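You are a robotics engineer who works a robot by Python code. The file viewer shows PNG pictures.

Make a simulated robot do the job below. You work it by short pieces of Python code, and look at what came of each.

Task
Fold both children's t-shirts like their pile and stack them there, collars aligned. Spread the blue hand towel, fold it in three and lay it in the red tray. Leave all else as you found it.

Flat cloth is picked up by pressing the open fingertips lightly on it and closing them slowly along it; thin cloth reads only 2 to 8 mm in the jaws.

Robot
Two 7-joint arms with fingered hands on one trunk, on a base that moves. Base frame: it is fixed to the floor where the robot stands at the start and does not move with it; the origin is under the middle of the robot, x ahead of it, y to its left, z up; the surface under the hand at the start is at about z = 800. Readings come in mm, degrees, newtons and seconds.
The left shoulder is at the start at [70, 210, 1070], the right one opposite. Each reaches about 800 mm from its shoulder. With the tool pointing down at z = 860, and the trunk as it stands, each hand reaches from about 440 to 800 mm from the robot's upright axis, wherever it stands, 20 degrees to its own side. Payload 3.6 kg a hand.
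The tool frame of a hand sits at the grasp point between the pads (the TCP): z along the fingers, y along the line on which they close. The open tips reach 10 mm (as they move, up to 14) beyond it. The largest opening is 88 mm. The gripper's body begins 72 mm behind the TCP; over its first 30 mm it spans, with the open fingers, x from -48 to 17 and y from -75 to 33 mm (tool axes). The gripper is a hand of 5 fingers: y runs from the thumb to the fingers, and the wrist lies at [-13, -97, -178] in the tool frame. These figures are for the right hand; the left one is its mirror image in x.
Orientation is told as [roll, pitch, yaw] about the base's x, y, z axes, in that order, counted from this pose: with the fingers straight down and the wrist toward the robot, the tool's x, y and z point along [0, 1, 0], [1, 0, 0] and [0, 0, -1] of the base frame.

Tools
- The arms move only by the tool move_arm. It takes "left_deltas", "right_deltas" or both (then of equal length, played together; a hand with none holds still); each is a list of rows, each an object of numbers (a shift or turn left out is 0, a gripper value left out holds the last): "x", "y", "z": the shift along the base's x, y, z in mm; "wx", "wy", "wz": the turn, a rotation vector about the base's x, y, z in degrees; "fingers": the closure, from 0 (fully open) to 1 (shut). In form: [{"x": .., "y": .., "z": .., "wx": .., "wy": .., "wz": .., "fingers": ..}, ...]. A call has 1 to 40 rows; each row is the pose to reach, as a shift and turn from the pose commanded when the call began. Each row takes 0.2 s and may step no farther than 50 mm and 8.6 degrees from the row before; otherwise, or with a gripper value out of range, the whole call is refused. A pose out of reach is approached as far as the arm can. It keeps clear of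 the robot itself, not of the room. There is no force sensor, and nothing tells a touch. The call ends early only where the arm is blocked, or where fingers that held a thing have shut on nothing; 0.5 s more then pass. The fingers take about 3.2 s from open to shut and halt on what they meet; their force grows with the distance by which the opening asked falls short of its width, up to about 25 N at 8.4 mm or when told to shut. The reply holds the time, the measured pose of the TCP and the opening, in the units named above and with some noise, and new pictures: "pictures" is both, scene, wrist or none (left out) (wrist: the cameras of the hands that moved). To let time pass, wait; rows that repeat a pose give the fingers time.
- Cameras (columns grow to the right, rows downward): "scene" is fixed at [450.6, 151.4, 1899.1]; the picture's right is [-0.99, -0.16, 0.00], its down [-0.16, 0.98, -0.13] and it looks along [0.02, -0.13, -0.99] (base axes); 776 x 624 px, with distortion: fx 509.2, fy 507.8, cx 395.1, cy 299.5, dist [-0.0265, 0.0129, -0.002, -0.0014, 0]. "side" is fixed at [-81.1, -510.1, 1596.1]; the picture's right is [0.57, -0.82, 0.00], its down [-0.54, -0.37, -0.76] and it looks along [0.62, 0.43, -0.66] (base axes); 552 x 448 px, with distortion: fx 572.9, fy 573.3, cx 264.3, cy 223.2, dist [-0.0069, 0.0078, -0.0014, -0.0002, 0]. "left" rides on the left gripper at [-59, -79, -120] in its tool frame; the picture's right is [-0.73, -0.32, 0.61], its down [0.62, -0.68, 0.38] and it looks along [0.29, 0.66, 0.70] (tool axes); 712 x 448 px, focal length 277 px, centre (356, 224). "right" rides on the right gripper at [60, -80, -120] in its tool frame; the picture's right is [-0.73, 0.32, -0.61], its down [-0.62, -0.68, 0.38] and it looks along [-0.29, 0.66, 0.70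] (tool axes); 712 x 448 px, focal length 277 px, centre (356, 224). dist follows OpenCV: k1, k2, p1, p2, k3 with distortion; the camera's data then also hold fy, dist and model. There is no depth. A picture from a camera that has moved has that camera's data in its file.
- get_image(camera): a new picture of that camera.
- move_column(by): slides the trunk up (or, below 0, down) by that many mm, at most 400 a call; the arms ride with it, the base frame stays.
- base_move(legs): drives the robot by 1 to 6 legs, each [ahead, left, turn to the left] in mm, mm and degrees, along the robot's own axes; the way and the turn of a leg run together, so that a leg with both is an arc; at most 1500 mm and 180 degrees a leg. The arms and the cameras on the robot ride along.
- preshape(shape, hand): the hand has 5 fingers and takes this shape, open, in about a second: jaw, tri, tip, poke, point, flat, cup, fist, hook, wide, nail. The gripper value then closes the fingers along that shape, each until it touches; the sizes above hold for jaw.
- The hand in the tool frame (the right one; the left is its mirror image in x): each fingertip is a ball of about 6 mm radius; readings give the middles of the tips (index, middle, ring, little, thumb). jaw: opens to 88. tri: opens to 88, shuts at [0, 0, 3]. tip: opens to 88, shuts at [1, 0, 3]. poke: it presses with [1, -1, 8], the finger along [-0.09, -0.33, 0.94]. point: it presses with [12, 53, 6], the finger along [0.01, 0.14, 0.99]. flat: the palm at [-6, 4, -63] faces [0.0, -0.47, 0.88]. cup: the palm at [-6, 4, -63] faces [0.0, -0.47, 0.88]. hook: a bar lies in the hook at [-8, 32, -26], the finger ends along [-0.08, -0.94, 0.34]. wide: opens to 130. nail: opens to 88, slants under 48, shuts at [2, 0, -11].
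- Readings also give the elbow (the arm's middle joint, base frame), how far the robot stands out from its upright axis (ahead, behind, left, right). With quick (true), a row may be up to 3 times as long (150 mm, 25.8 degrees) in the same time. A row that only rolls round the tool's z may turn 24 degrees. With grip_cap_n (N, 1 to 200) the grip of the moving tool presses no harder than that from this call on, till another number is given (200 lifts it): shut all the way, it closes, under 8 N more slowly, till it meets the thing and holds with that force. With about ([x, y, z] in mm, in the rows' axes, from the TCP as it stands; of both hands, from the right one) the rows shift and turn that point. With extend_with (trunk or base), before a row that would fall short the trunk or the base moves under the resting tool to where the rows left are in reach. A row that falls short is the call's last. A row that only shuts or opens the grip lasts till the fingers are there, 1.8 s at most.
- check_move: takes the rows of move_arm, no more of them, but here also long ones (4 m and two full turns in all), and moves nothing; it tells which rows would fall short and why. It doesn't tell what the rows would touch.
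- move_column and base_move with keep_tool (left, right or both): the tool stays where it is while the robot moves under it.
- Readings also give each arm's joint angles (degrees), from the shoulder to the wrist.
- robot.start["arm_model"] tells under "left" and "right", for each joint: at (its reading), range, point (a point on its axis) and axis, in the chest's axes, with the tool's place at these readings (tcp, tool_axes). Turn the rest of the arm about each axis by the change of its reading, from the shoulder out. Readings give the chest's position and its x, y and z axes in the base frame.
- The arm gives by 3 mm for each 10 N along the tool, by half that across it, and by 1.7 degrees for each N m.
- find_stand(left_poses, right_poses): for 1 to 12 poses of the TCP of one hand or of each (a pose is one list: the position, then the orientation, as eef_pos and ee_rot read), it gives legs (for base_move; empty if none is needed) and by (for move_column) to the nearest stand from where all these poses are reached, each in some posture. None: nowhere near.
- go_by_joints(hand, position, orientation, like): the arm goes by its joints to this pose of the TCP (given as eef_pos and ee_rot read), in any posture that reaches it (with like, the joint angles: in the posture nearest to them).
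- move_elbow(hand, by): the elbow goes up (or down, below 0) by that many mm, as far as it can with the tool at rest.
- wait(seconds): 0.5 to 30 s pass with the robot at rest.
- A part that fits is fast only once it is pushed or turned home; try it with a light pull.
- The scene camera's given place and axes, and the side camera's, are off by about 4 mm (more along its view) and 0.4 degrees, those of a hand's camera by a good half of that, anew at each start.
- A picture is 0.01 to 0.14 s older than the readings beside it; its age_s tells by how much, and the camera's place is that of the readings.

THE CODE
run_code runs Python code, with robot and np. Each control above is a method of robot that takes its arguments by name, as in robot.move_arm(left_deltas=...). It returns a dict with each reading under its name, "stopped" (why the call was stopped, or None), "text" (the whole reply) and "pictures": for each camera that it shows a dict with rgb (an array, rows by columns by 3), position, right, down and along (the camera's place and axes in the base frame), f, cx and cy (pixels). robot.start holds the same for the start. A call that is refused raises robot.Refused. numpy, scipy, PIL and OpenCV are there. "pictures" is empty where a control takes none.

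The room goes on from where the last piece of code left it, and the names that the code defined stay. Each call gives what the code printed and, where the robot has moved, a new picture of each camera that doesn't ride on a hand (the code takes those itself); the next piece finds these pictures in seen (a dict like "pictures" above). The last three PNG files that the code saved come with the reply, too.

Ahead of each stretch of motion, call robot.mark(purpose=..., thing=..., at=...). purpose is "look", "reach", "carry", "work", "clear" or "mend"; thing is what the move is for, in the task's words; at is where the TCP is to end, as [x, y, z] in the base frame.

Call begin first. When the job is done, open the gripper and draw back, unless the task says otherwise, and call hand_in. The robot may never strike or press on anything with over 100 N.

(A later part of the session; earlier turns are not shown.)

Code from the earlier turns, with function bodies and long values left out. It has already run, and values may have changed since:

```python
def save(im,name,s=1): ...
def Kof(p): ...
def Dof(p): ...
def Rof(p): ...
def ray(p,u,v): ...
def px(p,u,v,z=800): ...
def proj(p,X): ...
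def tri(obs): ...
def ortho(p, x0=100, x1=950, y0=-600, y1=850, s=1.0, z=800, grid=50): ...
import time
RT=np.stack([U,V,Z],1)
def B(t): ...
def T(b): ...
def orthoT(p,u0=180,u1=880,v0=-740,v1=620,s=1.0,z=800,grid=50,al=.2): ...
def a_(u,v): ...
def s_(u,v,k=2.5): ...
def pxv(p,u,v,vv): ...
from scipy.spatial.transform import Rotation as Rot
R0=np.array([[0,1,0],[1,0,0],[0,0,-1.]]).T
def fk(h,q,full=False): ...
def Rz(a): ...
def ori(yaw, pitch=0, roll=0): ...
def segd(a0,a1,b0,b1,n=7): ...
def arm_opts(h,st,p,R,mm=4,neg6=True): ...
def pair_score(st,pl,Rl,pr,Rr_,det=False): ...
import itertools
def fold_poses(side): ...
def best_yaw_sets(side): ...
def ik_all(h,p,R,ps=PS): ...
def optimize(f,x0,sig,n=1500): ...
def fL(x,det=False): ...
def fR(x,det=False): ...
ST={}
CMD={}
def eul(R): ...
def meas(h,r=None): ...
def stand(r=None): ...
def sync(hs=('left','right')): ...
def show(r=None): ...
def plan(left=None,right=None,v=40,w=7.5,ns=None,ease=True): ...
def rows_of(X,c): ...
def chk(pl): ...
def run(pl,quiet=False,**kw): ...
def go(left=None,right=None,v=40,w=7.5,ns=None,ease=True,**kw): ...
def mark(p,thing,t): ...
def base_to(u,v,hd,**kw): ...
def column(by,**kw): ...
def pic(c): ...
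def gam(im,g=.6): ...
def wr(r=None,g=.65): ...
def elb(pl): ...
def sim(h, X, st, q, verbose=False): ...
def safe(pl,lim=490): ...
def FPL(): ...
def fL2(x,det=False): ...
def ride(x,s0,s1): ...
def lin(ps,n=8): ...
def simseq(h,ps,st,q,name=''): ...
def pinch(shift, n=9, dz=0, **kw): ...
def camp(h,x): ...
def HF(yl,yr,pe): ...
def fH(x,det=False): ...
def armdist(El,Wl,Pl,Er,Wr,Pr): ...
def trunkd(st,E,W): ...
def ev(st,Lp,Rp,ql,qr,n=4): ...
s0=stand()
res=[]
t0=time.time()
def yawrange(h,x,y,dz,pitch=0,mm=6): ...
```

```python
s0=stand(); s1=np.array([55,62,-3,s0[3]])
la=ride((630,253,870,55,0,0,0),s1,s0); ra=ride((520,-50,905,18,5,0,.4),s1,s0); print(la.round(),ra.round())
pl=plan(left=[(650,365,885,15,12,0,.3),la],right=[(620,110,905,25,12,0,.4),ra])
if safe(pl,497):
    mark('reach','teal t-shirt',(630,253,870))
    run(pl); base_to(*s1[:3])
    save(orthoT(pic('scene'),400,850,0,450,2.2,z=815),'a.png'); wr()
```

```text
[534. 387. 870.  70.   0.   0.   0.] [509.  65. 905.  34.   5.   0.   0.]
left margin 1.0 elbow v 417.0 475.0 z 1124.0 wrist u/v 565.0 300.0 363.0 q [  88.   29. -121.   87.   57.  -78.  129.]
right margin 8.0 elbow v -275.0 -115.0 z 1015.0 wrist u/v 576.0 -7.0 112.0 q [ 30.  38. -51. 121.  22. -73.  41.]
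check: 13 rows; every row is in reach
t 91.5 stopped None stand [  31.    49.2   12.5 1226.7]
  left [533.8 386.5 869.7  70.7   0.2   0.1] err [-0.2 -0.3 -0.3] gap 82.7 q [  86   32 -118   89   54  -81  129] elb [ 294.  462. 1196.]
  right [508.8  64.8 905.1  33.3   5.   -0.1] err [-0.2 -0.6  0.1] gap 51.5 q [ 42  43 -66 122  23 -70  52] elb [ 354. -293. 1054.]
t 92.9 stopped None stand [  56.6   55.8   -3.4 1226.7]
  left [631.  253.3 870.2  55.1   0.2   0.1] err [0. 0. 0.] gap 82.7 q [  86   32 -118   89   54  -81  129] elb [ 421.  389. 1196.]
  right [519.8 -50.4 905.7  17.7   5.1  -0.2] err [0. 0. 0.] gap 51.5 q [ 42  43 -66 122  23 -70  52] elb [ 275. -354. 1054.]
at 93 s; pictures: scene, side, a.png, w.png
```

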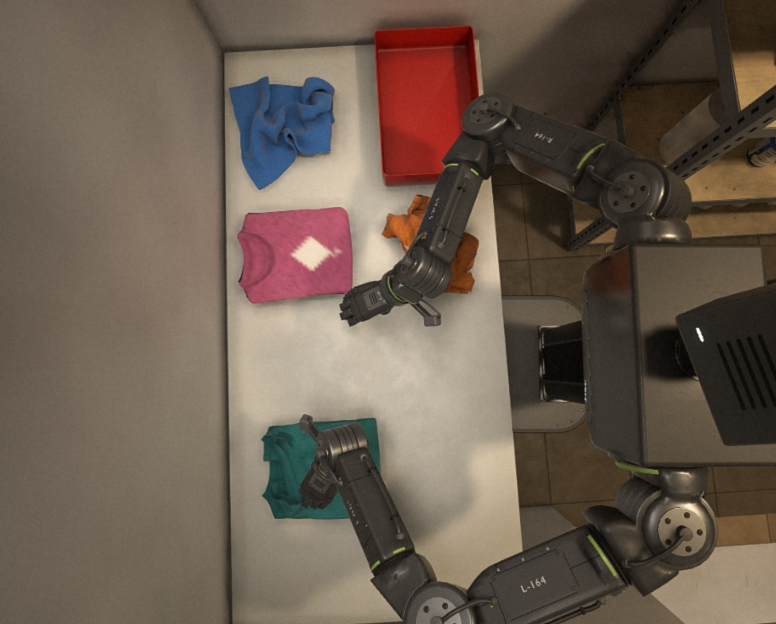

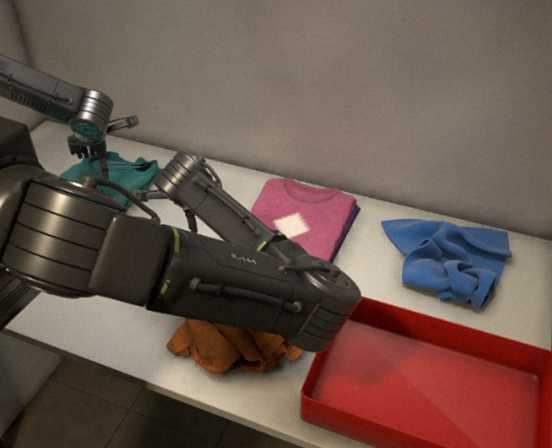

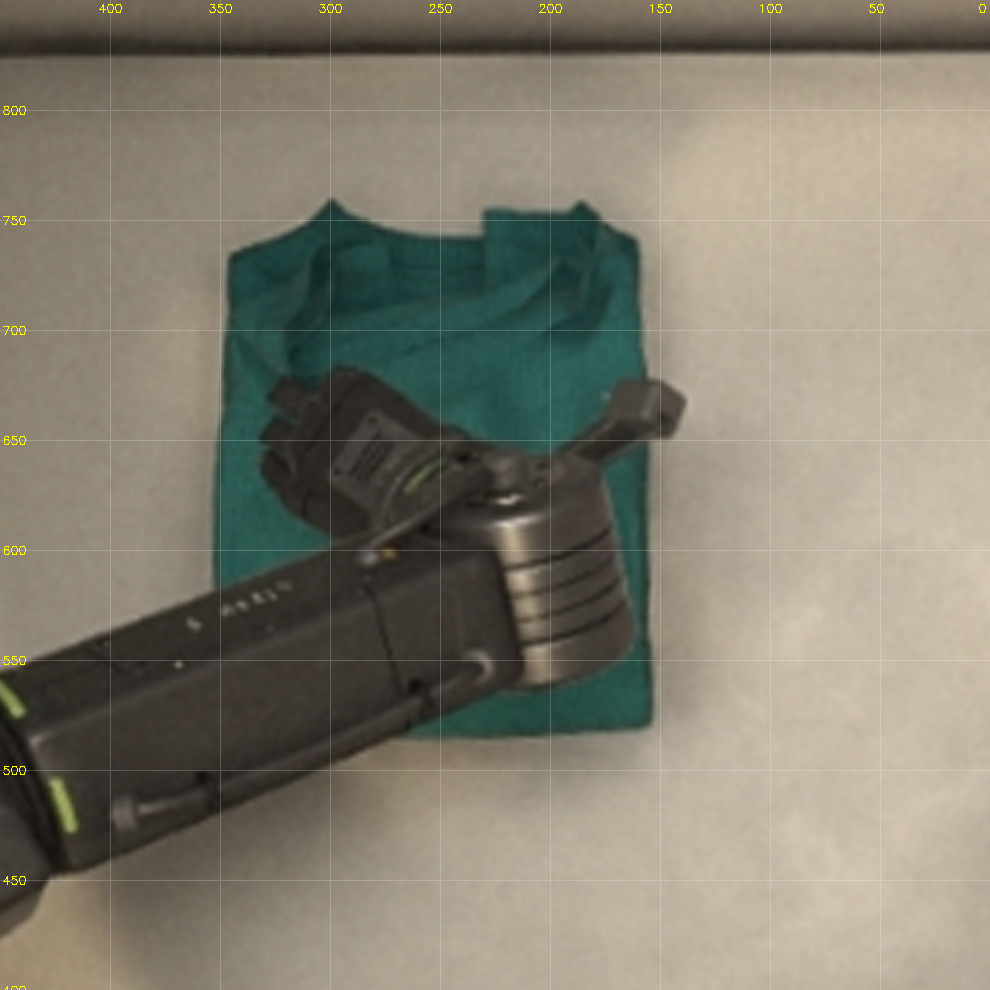

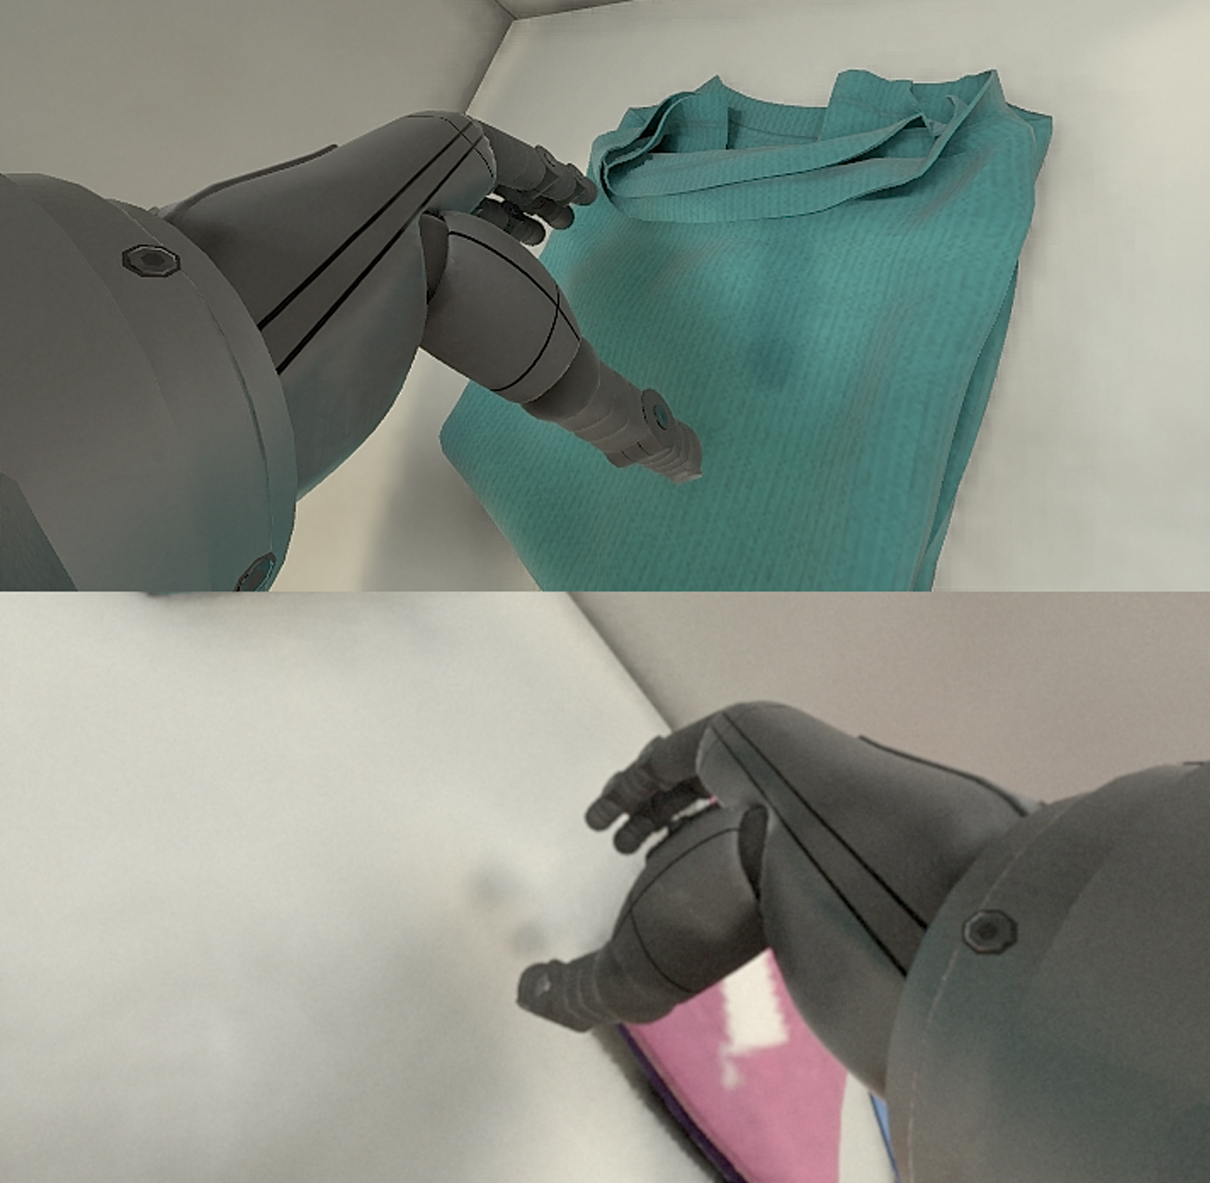

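```python
sync()
pl=plan(left=[(630,253,835,64,2,0,0),(630,253,817,66,2,0,0),(622,225,817,-24,2,0,0),(600,170,817,-114,2,0,0)],w=8)
if safe(pl,497):
    mark('reach','teal t-shirt',(630,253,817))
    r=go(left=[(630,253,835,64,2,0,0),(630,253,817,66,2,0,0)],v=[20,8],pictures='wrist'); print(r['left_fingertips']); wr(r)
```

```text
left margin 0.0 elbow v 333.0 439.0 z 1163.0 wrist u/v 653.0 164.0 303.0 q [  82.   21. -134.   49.  -15.   60.   63.]
check: 32 rows; every row is in reach
t 94.7 stopped None stand [  56.6   55.8   -3.4 1226.8]
  left [630.6 252.4 817.8  66.1   1.9   0.2] err [ 0.6 -0.6  0.8] gap 83.2 q [  83   22 -126   77   60  -78  139] elb [ 433.  345. 1175.]
  right [520.5 -50.9 905.3  17.7   5.   -0.1] err [ 0.7 -0.6 -0.4] gap 51.5 q [ 42  43 -66 122  23 -70  52] elb [ 275. -353. 1054.]
[[-5.5, 50.1, 1.7], [9.6, 50.3, 3.3], [22.9, 49.6, 0.1], [35.8, 47.7, -16.2], [1.1, -50.2, 0.7]]
at 96 s; pictures: scene, side, w.png
```

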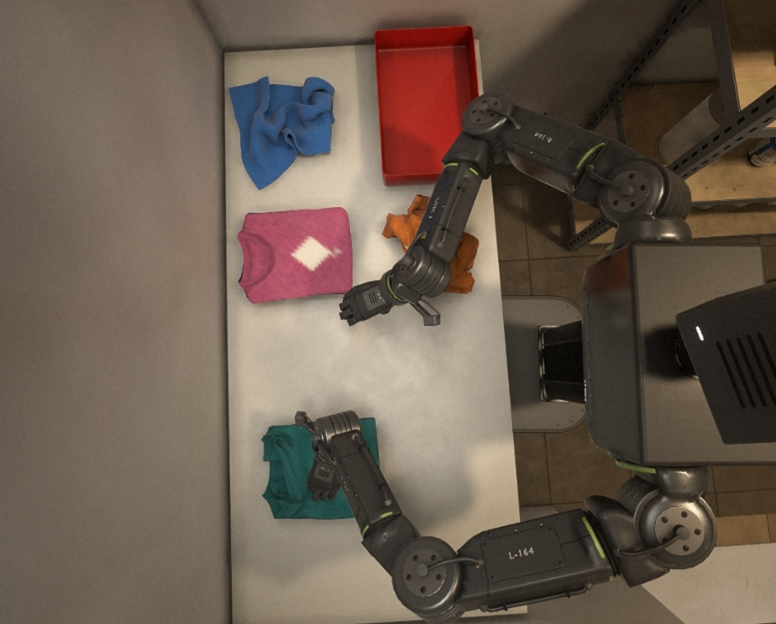

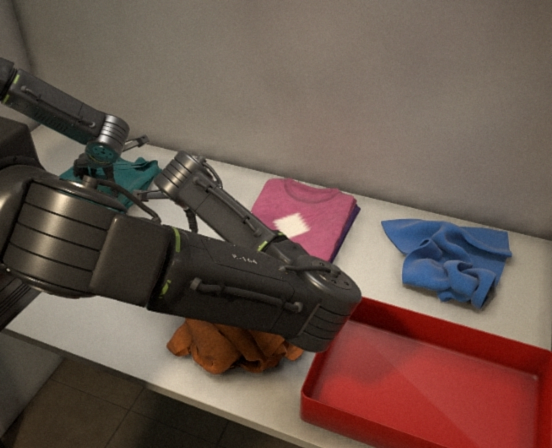

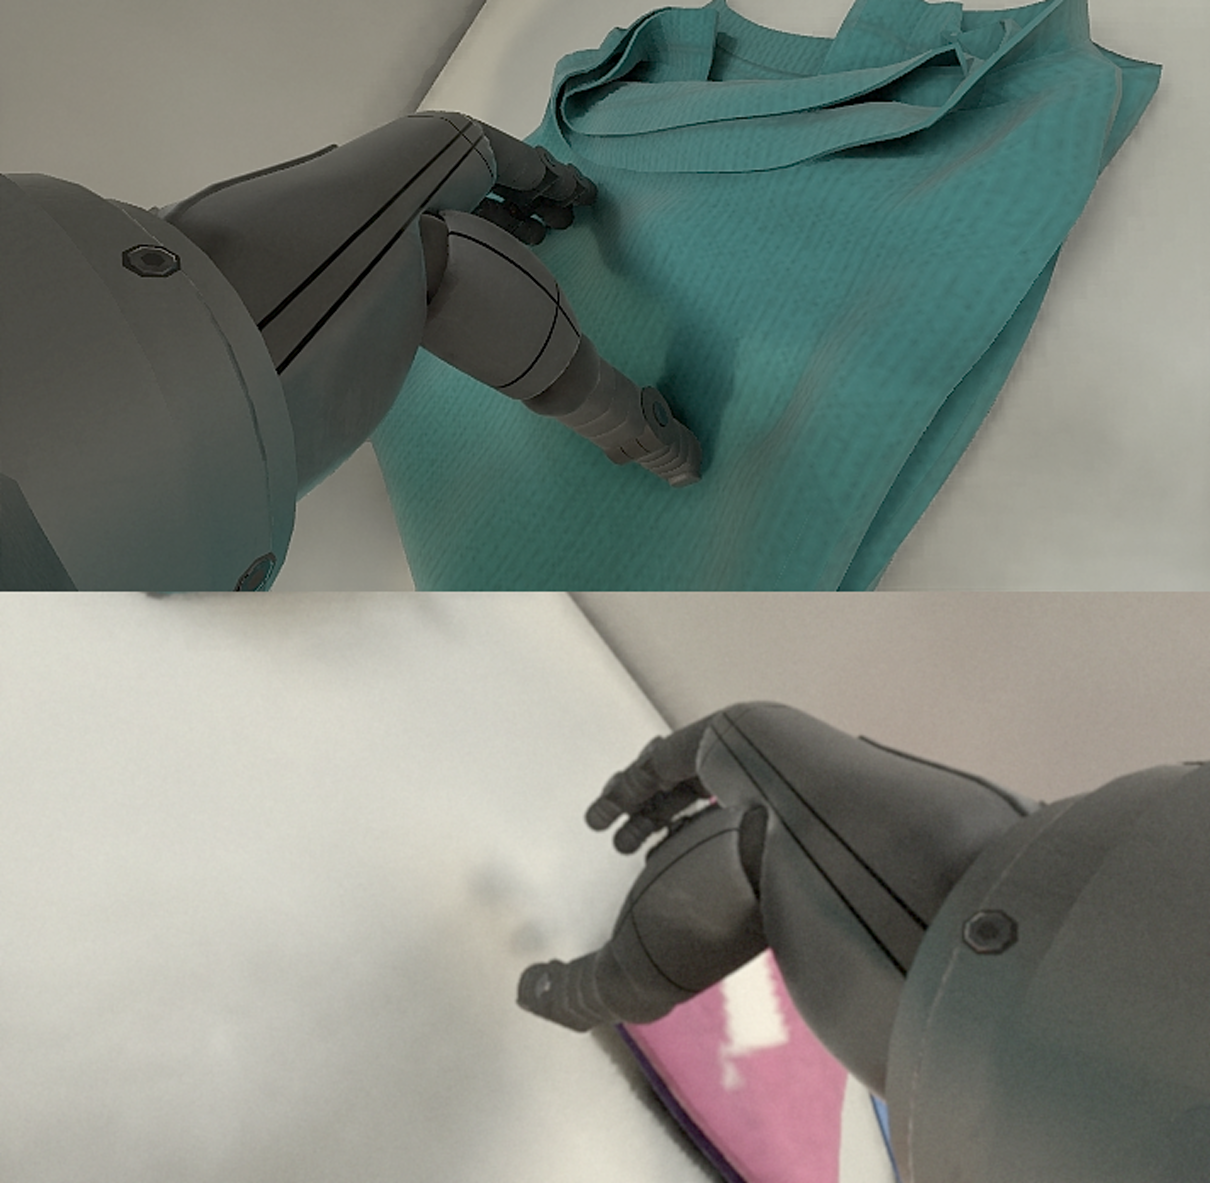

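```python
mark('work','teal t-shirt',(600,170,815))
pl=plan(left=[(630,253,815,66,2,0,0),(627,240,815,21,2,0,0)],v=[3,20],w=6)
if safe(pl,497):
    r=run(pl,pictures='wrist'); print(r['left_fingertips']); wr(r); save(orthoT(pic('scene'),400,850,0,450,2.2,z=815),'a.png')
```

```text
left margin 5.0 elbow v 338.0 386.0 z 1174.0 wrist u/v 577.0 164.0 215.0 q [  89.   31. -136.   91.   36.  -54.  121.]
check: 12 rows; every row is in reach
t 99.8 stopped None stand [  56.6   55.8   -3.4 1226.7]
  left [627.6 239.6 816.9  21.4   2.   -0. ] err [ 0.6 -0.4  1.9] gap 75.0 q [  82   36 -124   93   33  -60  115] elb [ 408.  410. 1175.]
  right [520.5 -50.8 905.4  17.7   5.   -0.1] err [ 0.7 -0.5 -0.3] gap 51.5 q [ 42  43 -66 122  23 -70  52] elb [ 276. -353. 1054.]
[[-3.8, 49.1, 2.5], [9.2, 50.2, 3.0], [22.9, 49.6, 0.1], [35.8, 47.7, -16.2], [-0.3, -45.5, 1.0]]
at 103 s; pictures: scene, side, w.png, a.png
```

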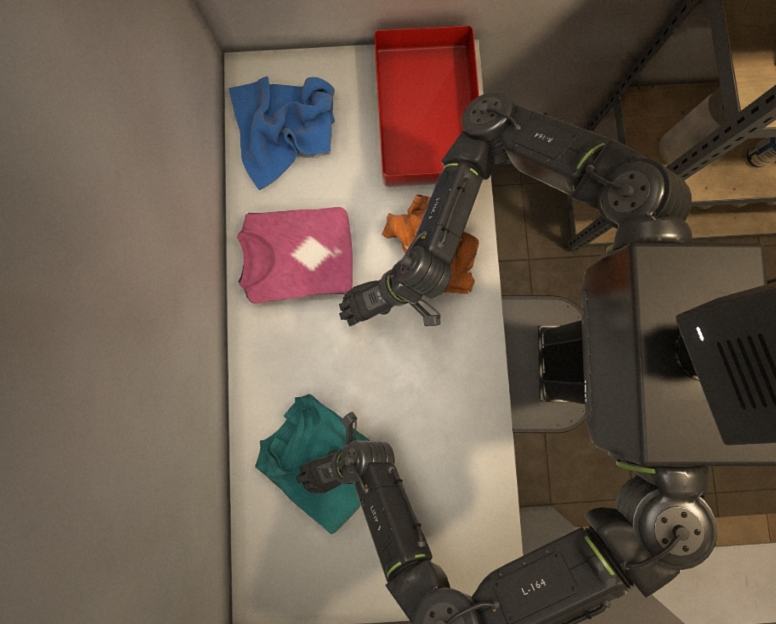

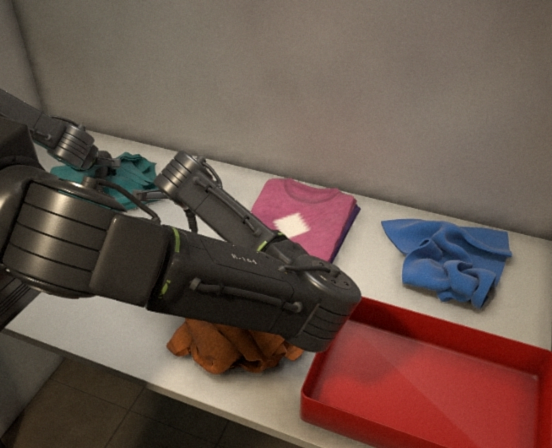

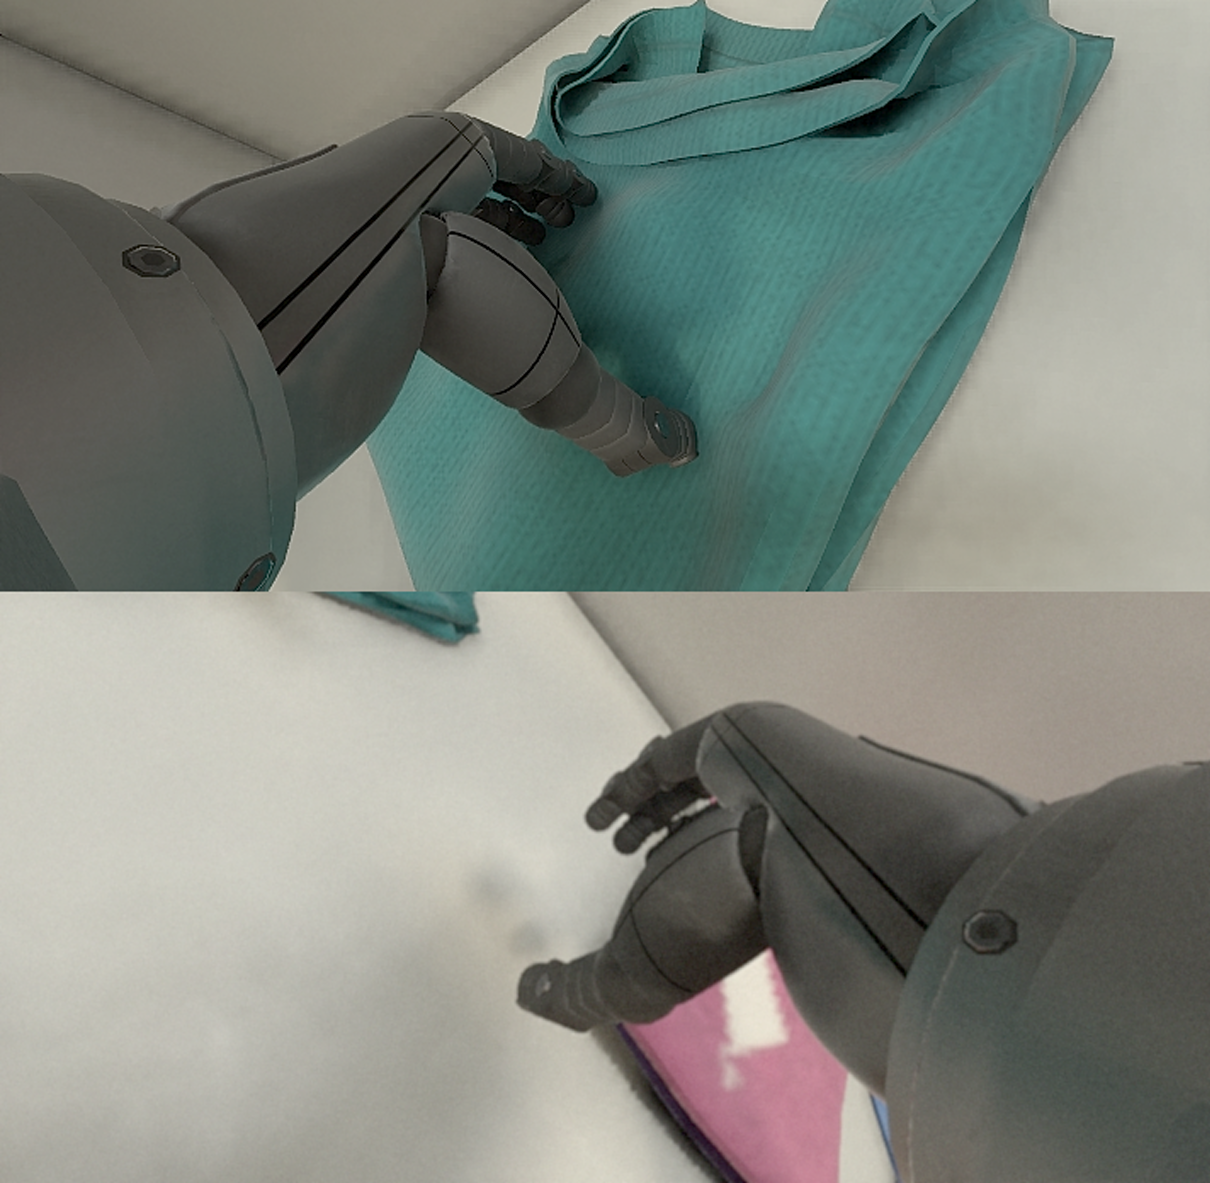

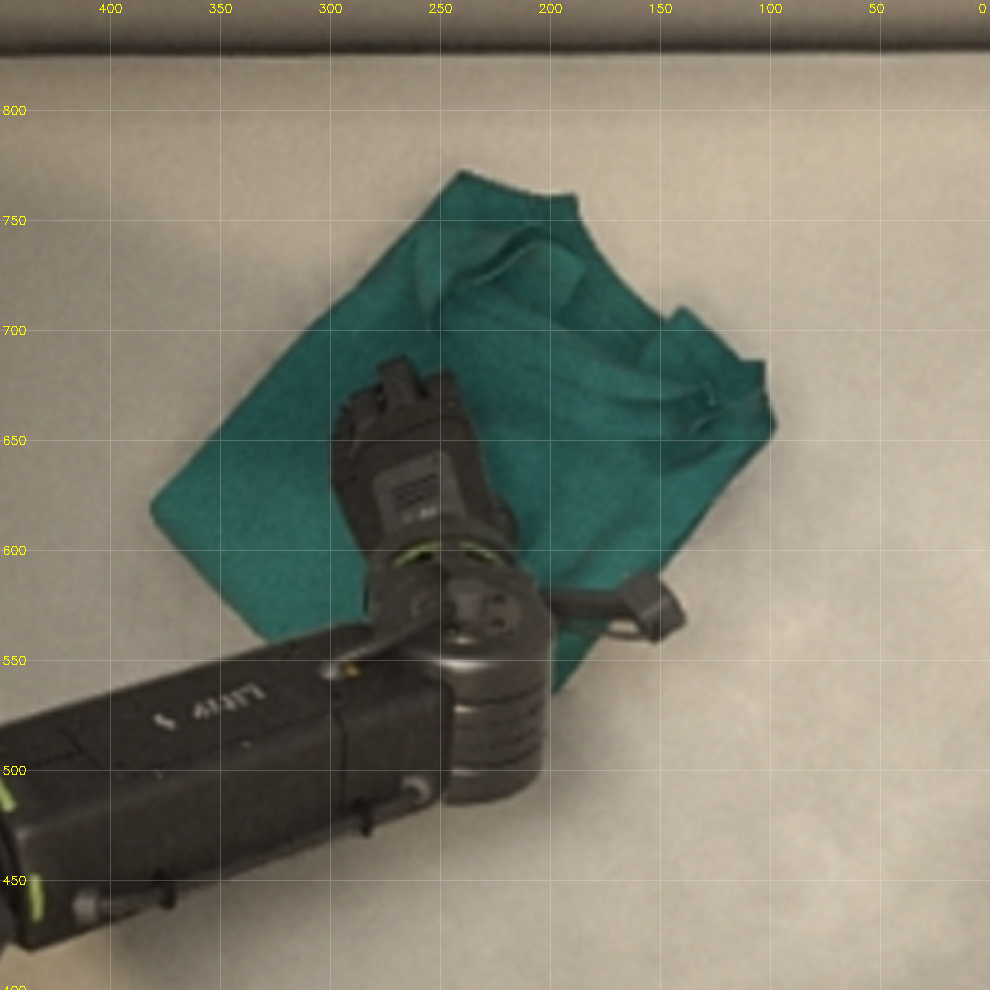

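```python
pl=plan(left=[(612,195,815.5,-45,2,0,0),(590,135,815.5,-119,2,0,0)],w=6.5)
if safe(pl,497):
    r=run(pl,pictures='wrist'); print(r['left_fingertips']); wr(r); save(orthoT(pic('scene'),400,850,-100,350,2.2,z=815),'a.png')
```

```text
left margin 1.0 elbow v 310.0 441.0 z 1164.0 wrist u/v 651.0 219.0 279.0 q [  82.   16. -135.   49.  -15.   60.   63.]
check: 23 rows; every row is in reach
t 110.3 stopped None stand [  56.6   55.8   -3.4 1226.6]
  left [ 590.8  134.6  816.9 -118.8    2.     0.1] err [ 0.8 -0.4  1.4] gap 76.8 q [  80   19 -127   53  -24   59   67] elb [ 434.  327. 1160.]
  right [520.4 -50.7 905.4  17.7   5.   -0.1] err [ 0.6 -0.3 -0.3] gap 51.5 q [ 42  43 -66 122  23 -70  52] elb [ 275. -353. 1053.]
[[-4.5, 50.4, 2.1], [10.0, 50.3, 2.7], [22.9, 49.6, 0.1], [35.8, 47.7, -16.2], [-0.5, -48.3, 1.1]]
at 113 s; pictures: scene, side, w.png, a.png
```

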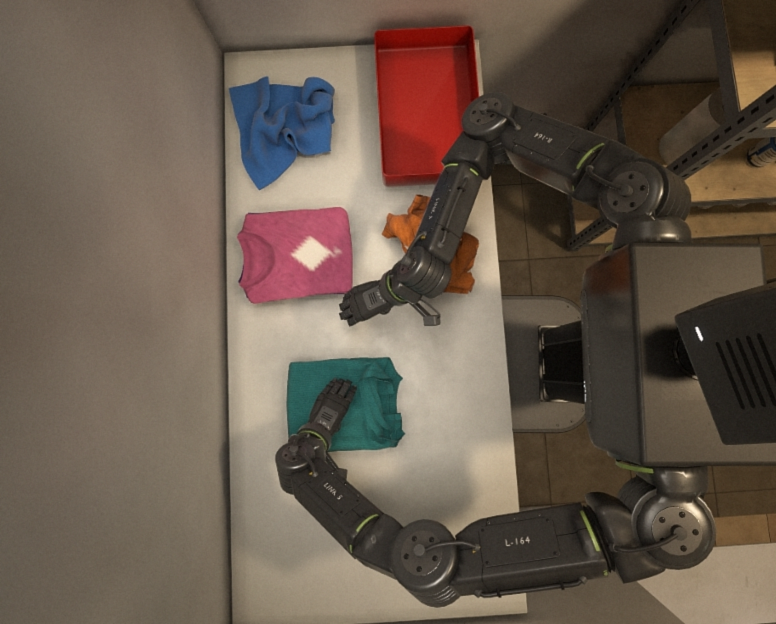

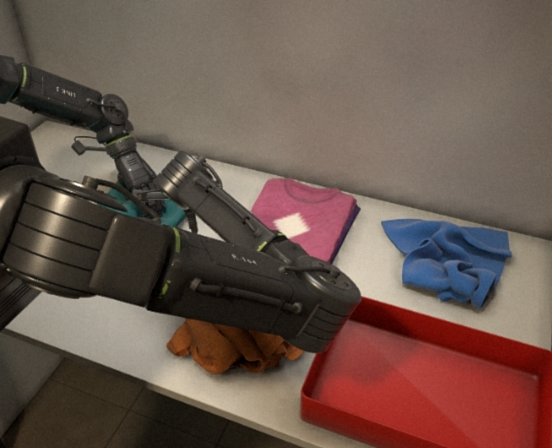

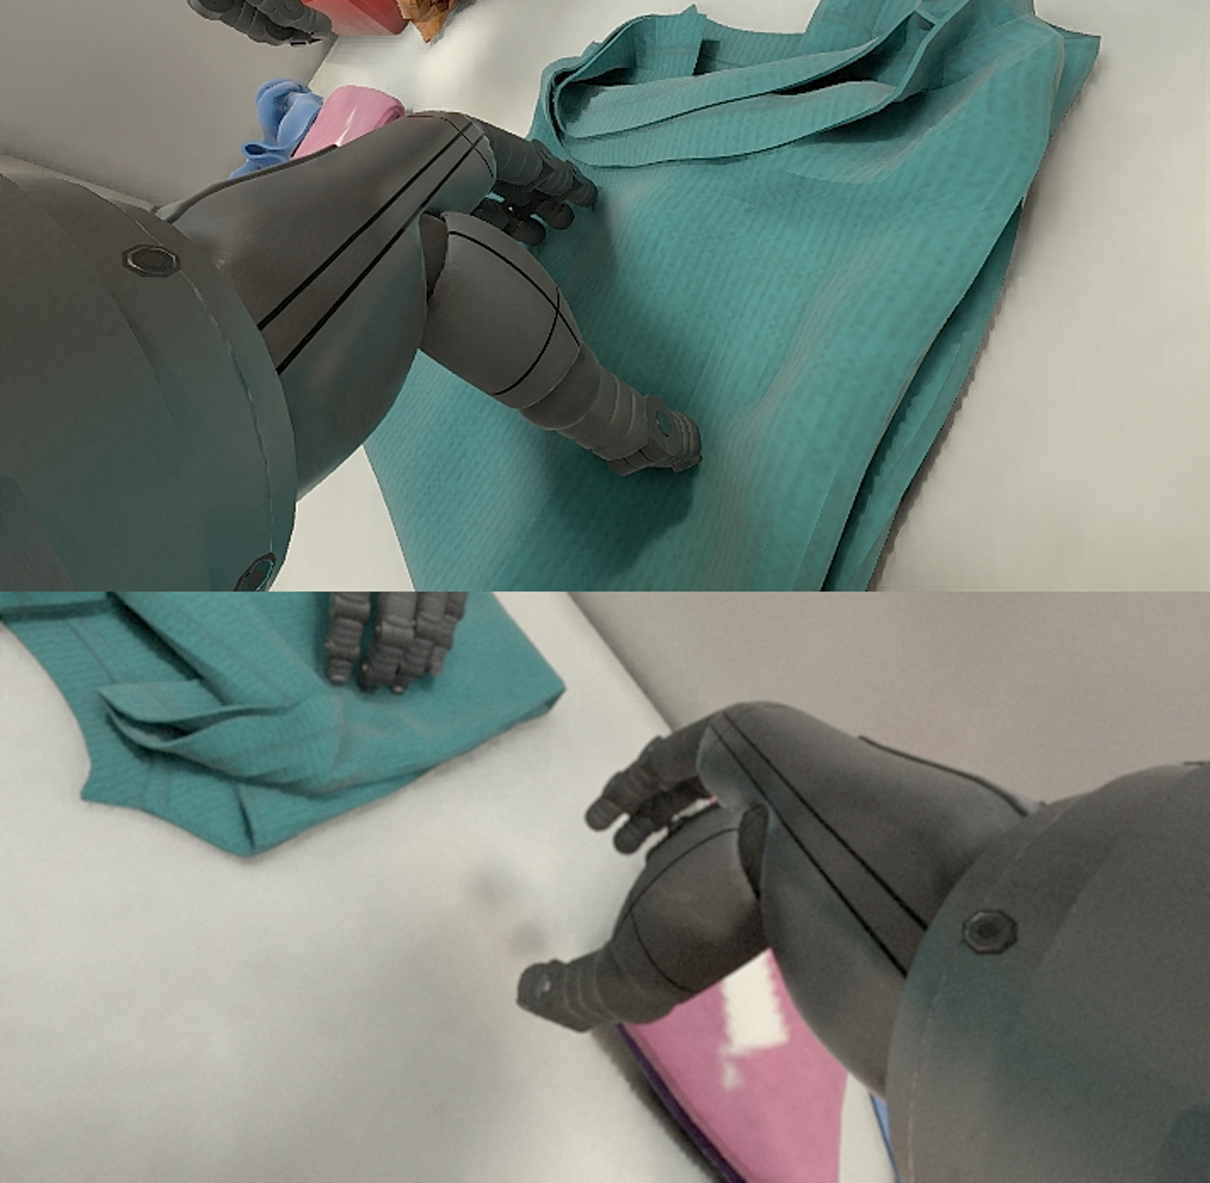

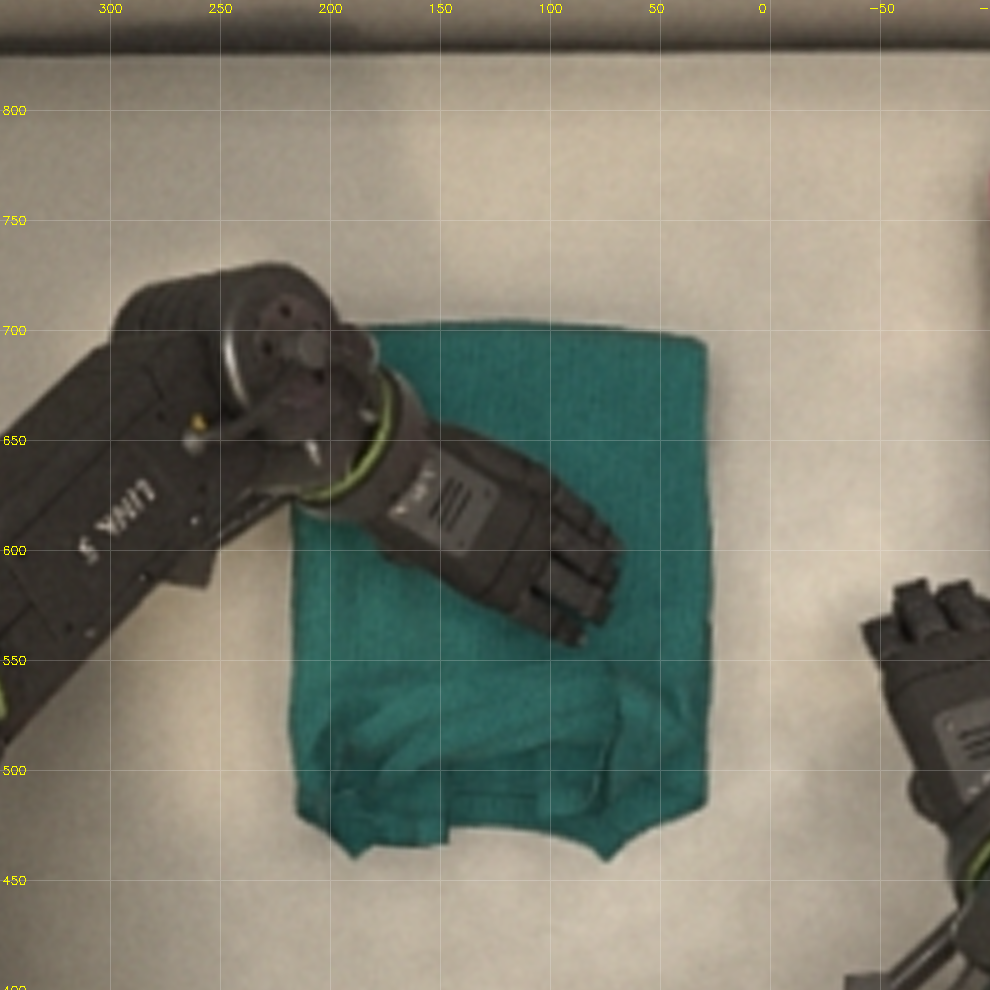

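```python
pl=plan(left=[(586,132,834,-112,0,0,.1),(566,122,828,-100,0,0,.33),(530,120,825,-95,0,0,.35),(478,120,823,-90,0,0,.35),(470,150,865,-65,0,0,.35),(495,195,880,-30,0,0,.3)],v=[12,14,14,16,25,30])
if safe(pl,497):
    mark('work','teal t-shirt',(478,120,823))
    r=run(pl,pictures='wrist'); wr(r); save(orthoT(pic('scene'),400,850,-100,350,2.2,z=815),'a.png')
```

```text
left margin 1.0 elbow v 325.0 486.0 z 960.0 wrist u/v 646.0 215.0 254.0 q [  95.   54. -132.  125.   24.  -41.   80.]
check: 22 rows; left hand would fall short: row 21, 22 (row 21: joint 6, 7 at its end (1 is at the shoulder); short by 9.0 mm and 5.0 degrees; another posture of the arm reaches the last pose; with extend_with the robot looks for a place from which the rows are in reach)
at 117 s; pictures: scene, side
```

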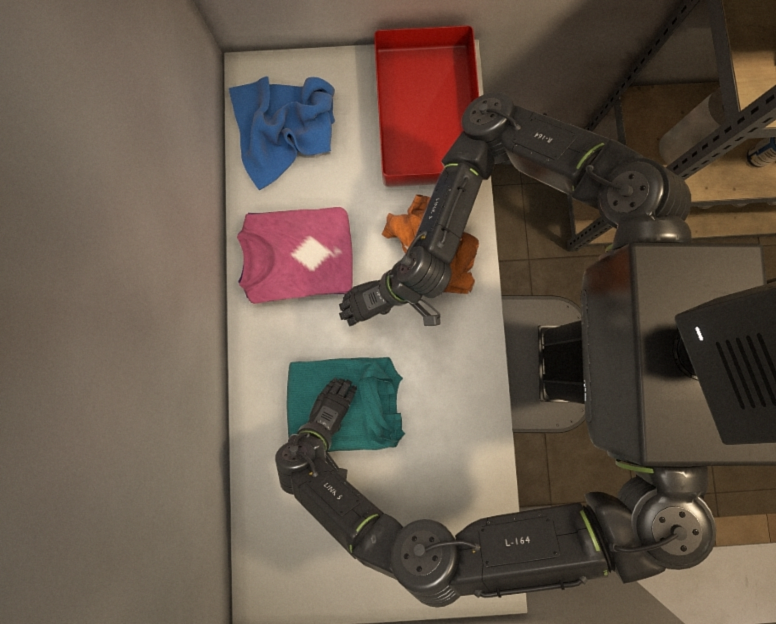

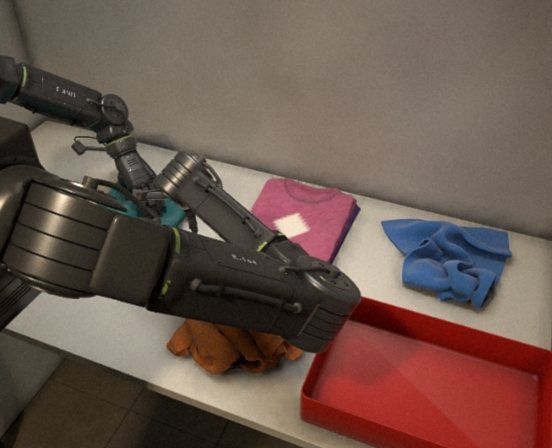

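```python
pl=plan(left=[(586,132,834,-112,0,0,.1),(566,122,828,-100,0,0,.33),(530,120,825,-95,0,0,.35),(478,120,823,-90,0,0,.35),(468,135,865,-82,0,0,.35)],v=[12,14,14,16,25])
if safe(pl,497):
    mark('work','teal t-shirt',(478,120,823))
    r=run(pl,pictures='wrist'); wr(r); save(orthoT(pic('scene'),400,850,-100,350,2.2,z=815),'a.png')
```

```text
left margin 0.0 elbow v 326.0 412.0 z 1168.0 wrist u/v 645.0 215.0 233.0 q [ 104.   36. -147.  113.  -76.    5.  154.]
check: 14 rows; every row is in reach
t 123.1 stopped None stand [  56.6   55.8   -3.4 1227.3]
  left [470.  135.3 864.9 -81.9  -0.   -0.1] err [ 2.   0.3 -0.1] gap 55.4 q [ 104   35 -147  114  -91    4  170] elb [ 408.  414. 1267.]
  right [520.8 -50.5 905.3  17.7   5.   -0.1] err [ 1.  -0.1 -0.4] gap 51.5 q [ 42  43 -66 122  23 -70  52] elb [ 275. -353. 1054.]
at 123 s; pictures: scene, side, w.png, a.png
```

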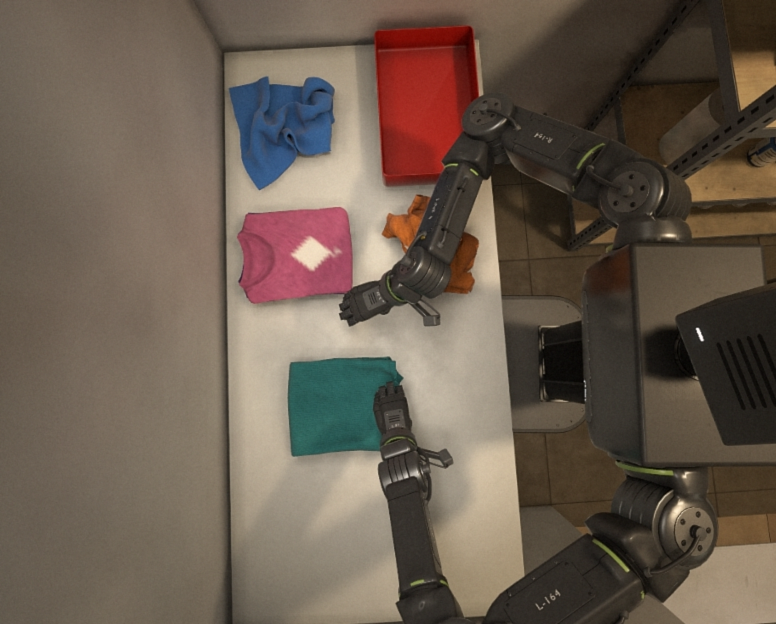

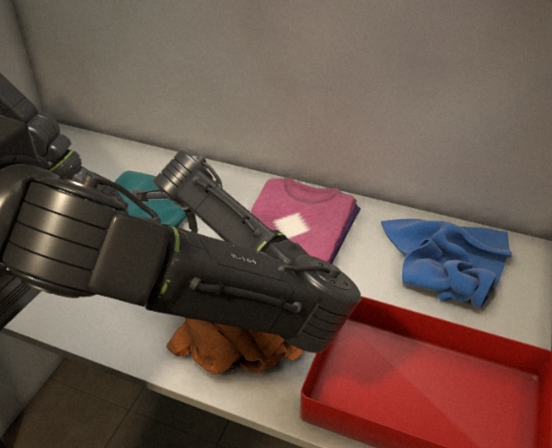

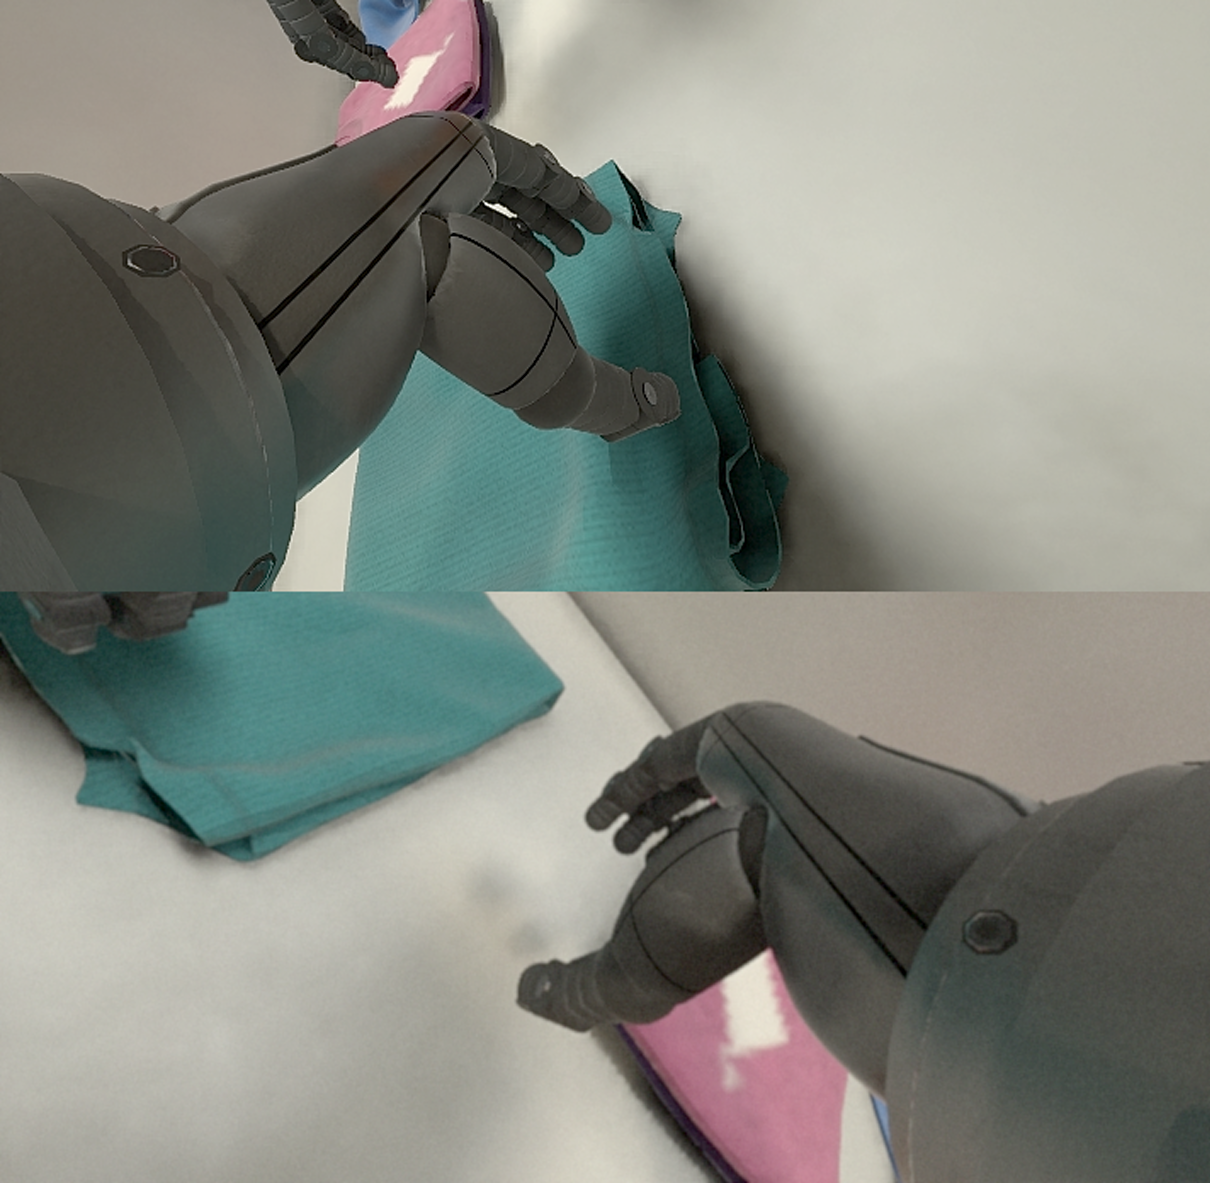

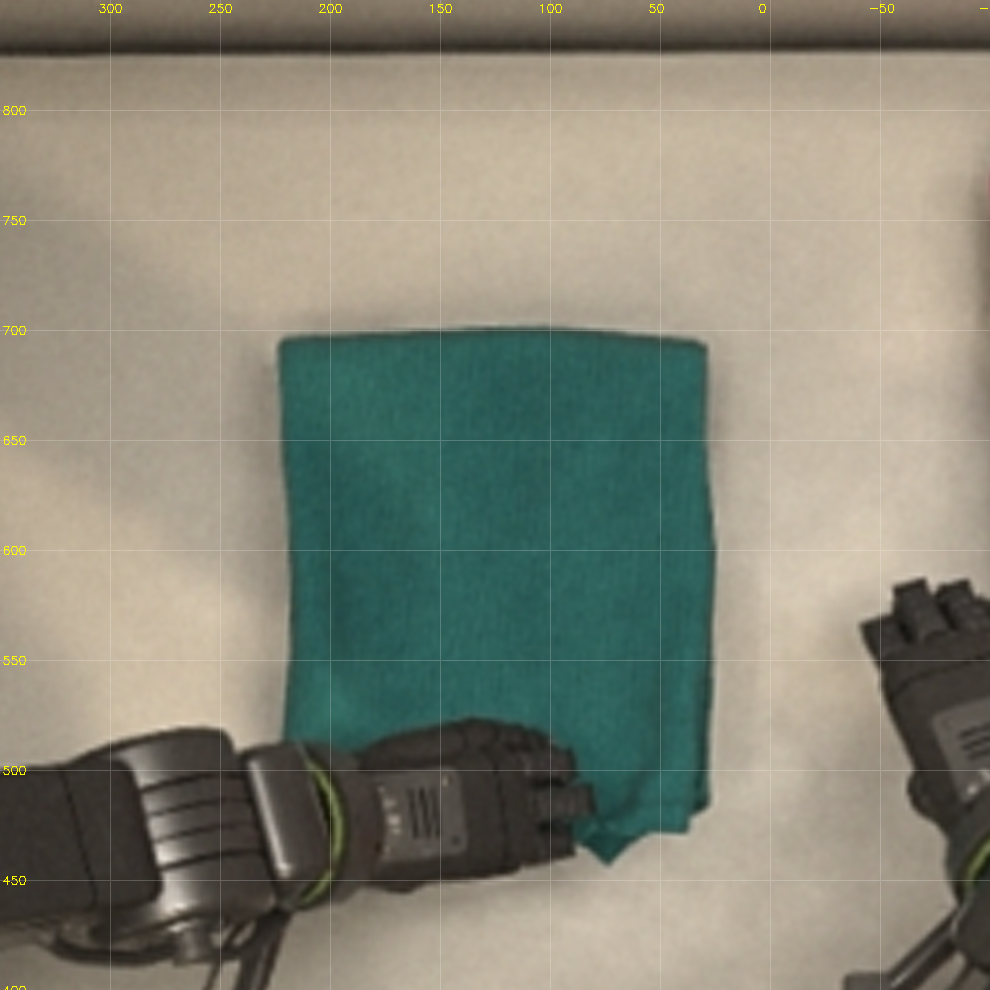

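```python
def best_q(h,x,st=None,psi=(45,130),near=None):
    st=stand() if st is None else st; Rb=Rz(st[2]); o=np.array([st[0],st[1],st[3]])
    Q,EL,W,m,PP=ik_all(h,Rb.T@(np.array(x[:3])-o),Rb.T@ori(*x[3:6])); E=EL@Rb.T+o
    k=(Q[:,5]<0)&(Q[:,0]>-10)&(Q[:,2]<0)&(PP>=psi[0])&(PP<=psi[1])
    c=np.where(k,np.minimum(m,15)-np.maximum(0,E[:,1]-470)*.5-(0 if near is None else .03*np.abs(Q-near)[:,:4].sum(1)),-999); i=c.argmax(); return Q[i],m[i],E[i]
def jpath(h,q1,n=10):
    st=stand(); Rb=Rz(st[2]); o=np.array([st[0],st[1],st[3]]); q0=np.array(ST['r'][h+'_joint angles'])
    for t in np.linspace(0,1,n+1):
        p,R,pts,_=fk(h,q0*(1-t)+q1*t,True); print('  ',(Rb@p+o).round(),eul(Rb@R).round(),'elb',(Rb@pts[3]+o).round())
def rpy(x): return [float(a) for a in Rot.from_matrix(RT@ori(*x[3:6])@R0.T).as_euler('xyz',degrees=True)]
def gbj(h,x,like):
    r=robot.go_by_joints(hand=h,position=[float(a) for a in B(x[:3])],orientation=rpy(x),like=[float(a) for a in like]); ST['r']=r
    CMD[h][:6]=x[:6]; show(); sync((h,)); return r
xl=(512,195,885,-15,1.5,0)
q1,m,E=best_q('left',xl,near=ST['r']['left_joint angles']); print(q1.round(),m,E.round()); jpath('left',q1)
print(best_q('left',(512,195,815,-15,1.5,0)),best_q('right',(513,55,815,20,1.5,0)))
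e=ev(stand(),[xl,(512,195,815,-15,1.5,0),(540,190,815,-15,1.5,0),(570,195,930,-15,5,0),(620,195,1050,-15,15,0)],[CMD['right'],(513,55,815,20,1.5,0),(540,60,815,20,1.5,0),(570,55,930,20,5,0),(620,55,1050,20,15,0)],q1,ST['r']['right_joint angles']); print(e)
```

```text
[  95.   50. -132.  125.   22.  -52.   96.] 15.460842922587773 [ 364.  470. 1225.]
   [464. 131. 867.] [-82.  -0.   0.] elb [ 404.  409. 1267.]
   [462. 108. 881.] [-78.   7.  -3.] elb [ 401.  416. 1262.]
   [468.  91. 897.] [-72.  13.  -5.] elb [ 398.  422. 1258.]
   [480.  81. 911.] [-65.  18.  -7.] elb [ 395.  429. 1253.]
   [495.  79. 921.] [-57.  21.  -9.] elb [ 391.  435. 1249.]
   [512.  84. 927.] [-48.  23. -10.] elb [ 387.  441. 1244.]
   [526.  98. 927.] [-40.  22. -10.] elb [ 383.  447. 1240.]
   [535. 118. 922.] [-32.  19.  -9.] elb [ 378.  453. 1236.]
   [537. 142. 912.] [-25.  15.  -7.] elb [ 374.  459. 1233.]
   [530. 169. 899.] [-20.   9.  -4.] elb [ 369.  465. 1229.]
   [513. 196. 886.] [-15.   2.   0.] elb [ 364.  470. 1225.]
(array([  81.32389819,   46.60100579, -128.97040862,  115.41681207,   11.20140594,  -50.09760848,  100.94836081]), np.float64(18.029591379157523), array([ 370.27708679,  456.00340095, 1174.5733482 ])) (array([  83.45997566,   12.49456292, -128.94673435,  101.24312539,   23.59660498,  -51.80092634,  104.90031874]), np.float64(18.053265647572772), array([ 408.62478949, -218.64142422, 1174.45450103]))
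(np.float64(4.787386829250167), {'ml': 15, 'mr': 4, 'wall': 26, 'arm': 110, 'trunk': 133, 'low': 124}, array([ 117.6848751 ,   50.60510865, -129.81206539,  118.9605102 ,   38.64551988,  -44.21845245,   85.24049352]), array([ 62.43423486,  20.48133031, -63.04117661, 104.51931654,  29.04549336, -75.58154639,  47.84286467]))
at 123 s; pictures: none, as the robot has not moved
```

```python
mark('reach','teal t-shirt',(512,125,850))
gbj('left',xl,q1)
pl=plan(left=[(512,195,855,-15,1.5,0,.48)],right=[(513,55,855,20,1.5,0,.48)],v=30)
if safe(pl,497):
    r=run(pl,pictures='wrist'); wr(r)
    save(np.hstack([gam(orthoT(r['pictures']['left'],430,600,90,260,3.5,z=808,grid=20)),gam(orthoT(r['pictures']['right'],430,600,-10,160,3.5,z=808,grid=20))]),'a.png')
```

```text
t 125.5 stopped None stand [  56.6   55.8   -3.4 1227. ]
  left [511.9 195.3 885.1 -14.9   1.5  -0.1] err [-0.1  0.3  0.1] gap 55.4 q [  92   50 -129  126   21  -55   96] elb [ 365.  476. 1218.]
  right [520.7 -50.4 905.3  17.7   5.   -0.1] err [ 0.9  0.  -0.4] gap 51.5 q [ 42  43 -66 122  23 -70  52] elb [ 275. -353. 1054.]
left margin 16.0 elbow v 465.0 470.0 z 1203.0 wrist u/v 417.0 234.0 234.0 q [  89.   49. -131.  121.   17.  -52.   98.]
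right margin 10.0 elbow v -344.0 -270.0 z 1044.0 wrist u/v 422.0 -83.0 8.0 q [ 50.  24. -83. 107.  20. -70.  62.]
check: 5 rows; every row is in reach
t 127.2 stopped None stand [  56.6   55.8   -3.4 1227.5]
  left [511.7 194.7 855.3 -14.9   1.5  -0.1] err [-0.3 -0.3  0.3] gap 45.3 q [  84   50 -125  123   17  -54   95] elb [ 364.  474. 1190.]
  right [513.7  55.1 854.7  19.7   1.4  -0.1] err [ 0.7  0.1 -0.3] gap 46.2 q [ 40  23 -72 109  15 -74  54] elb [ 307. -260. 1010.]
at 127 s; pictures: scene, side, w.png, a.png
```

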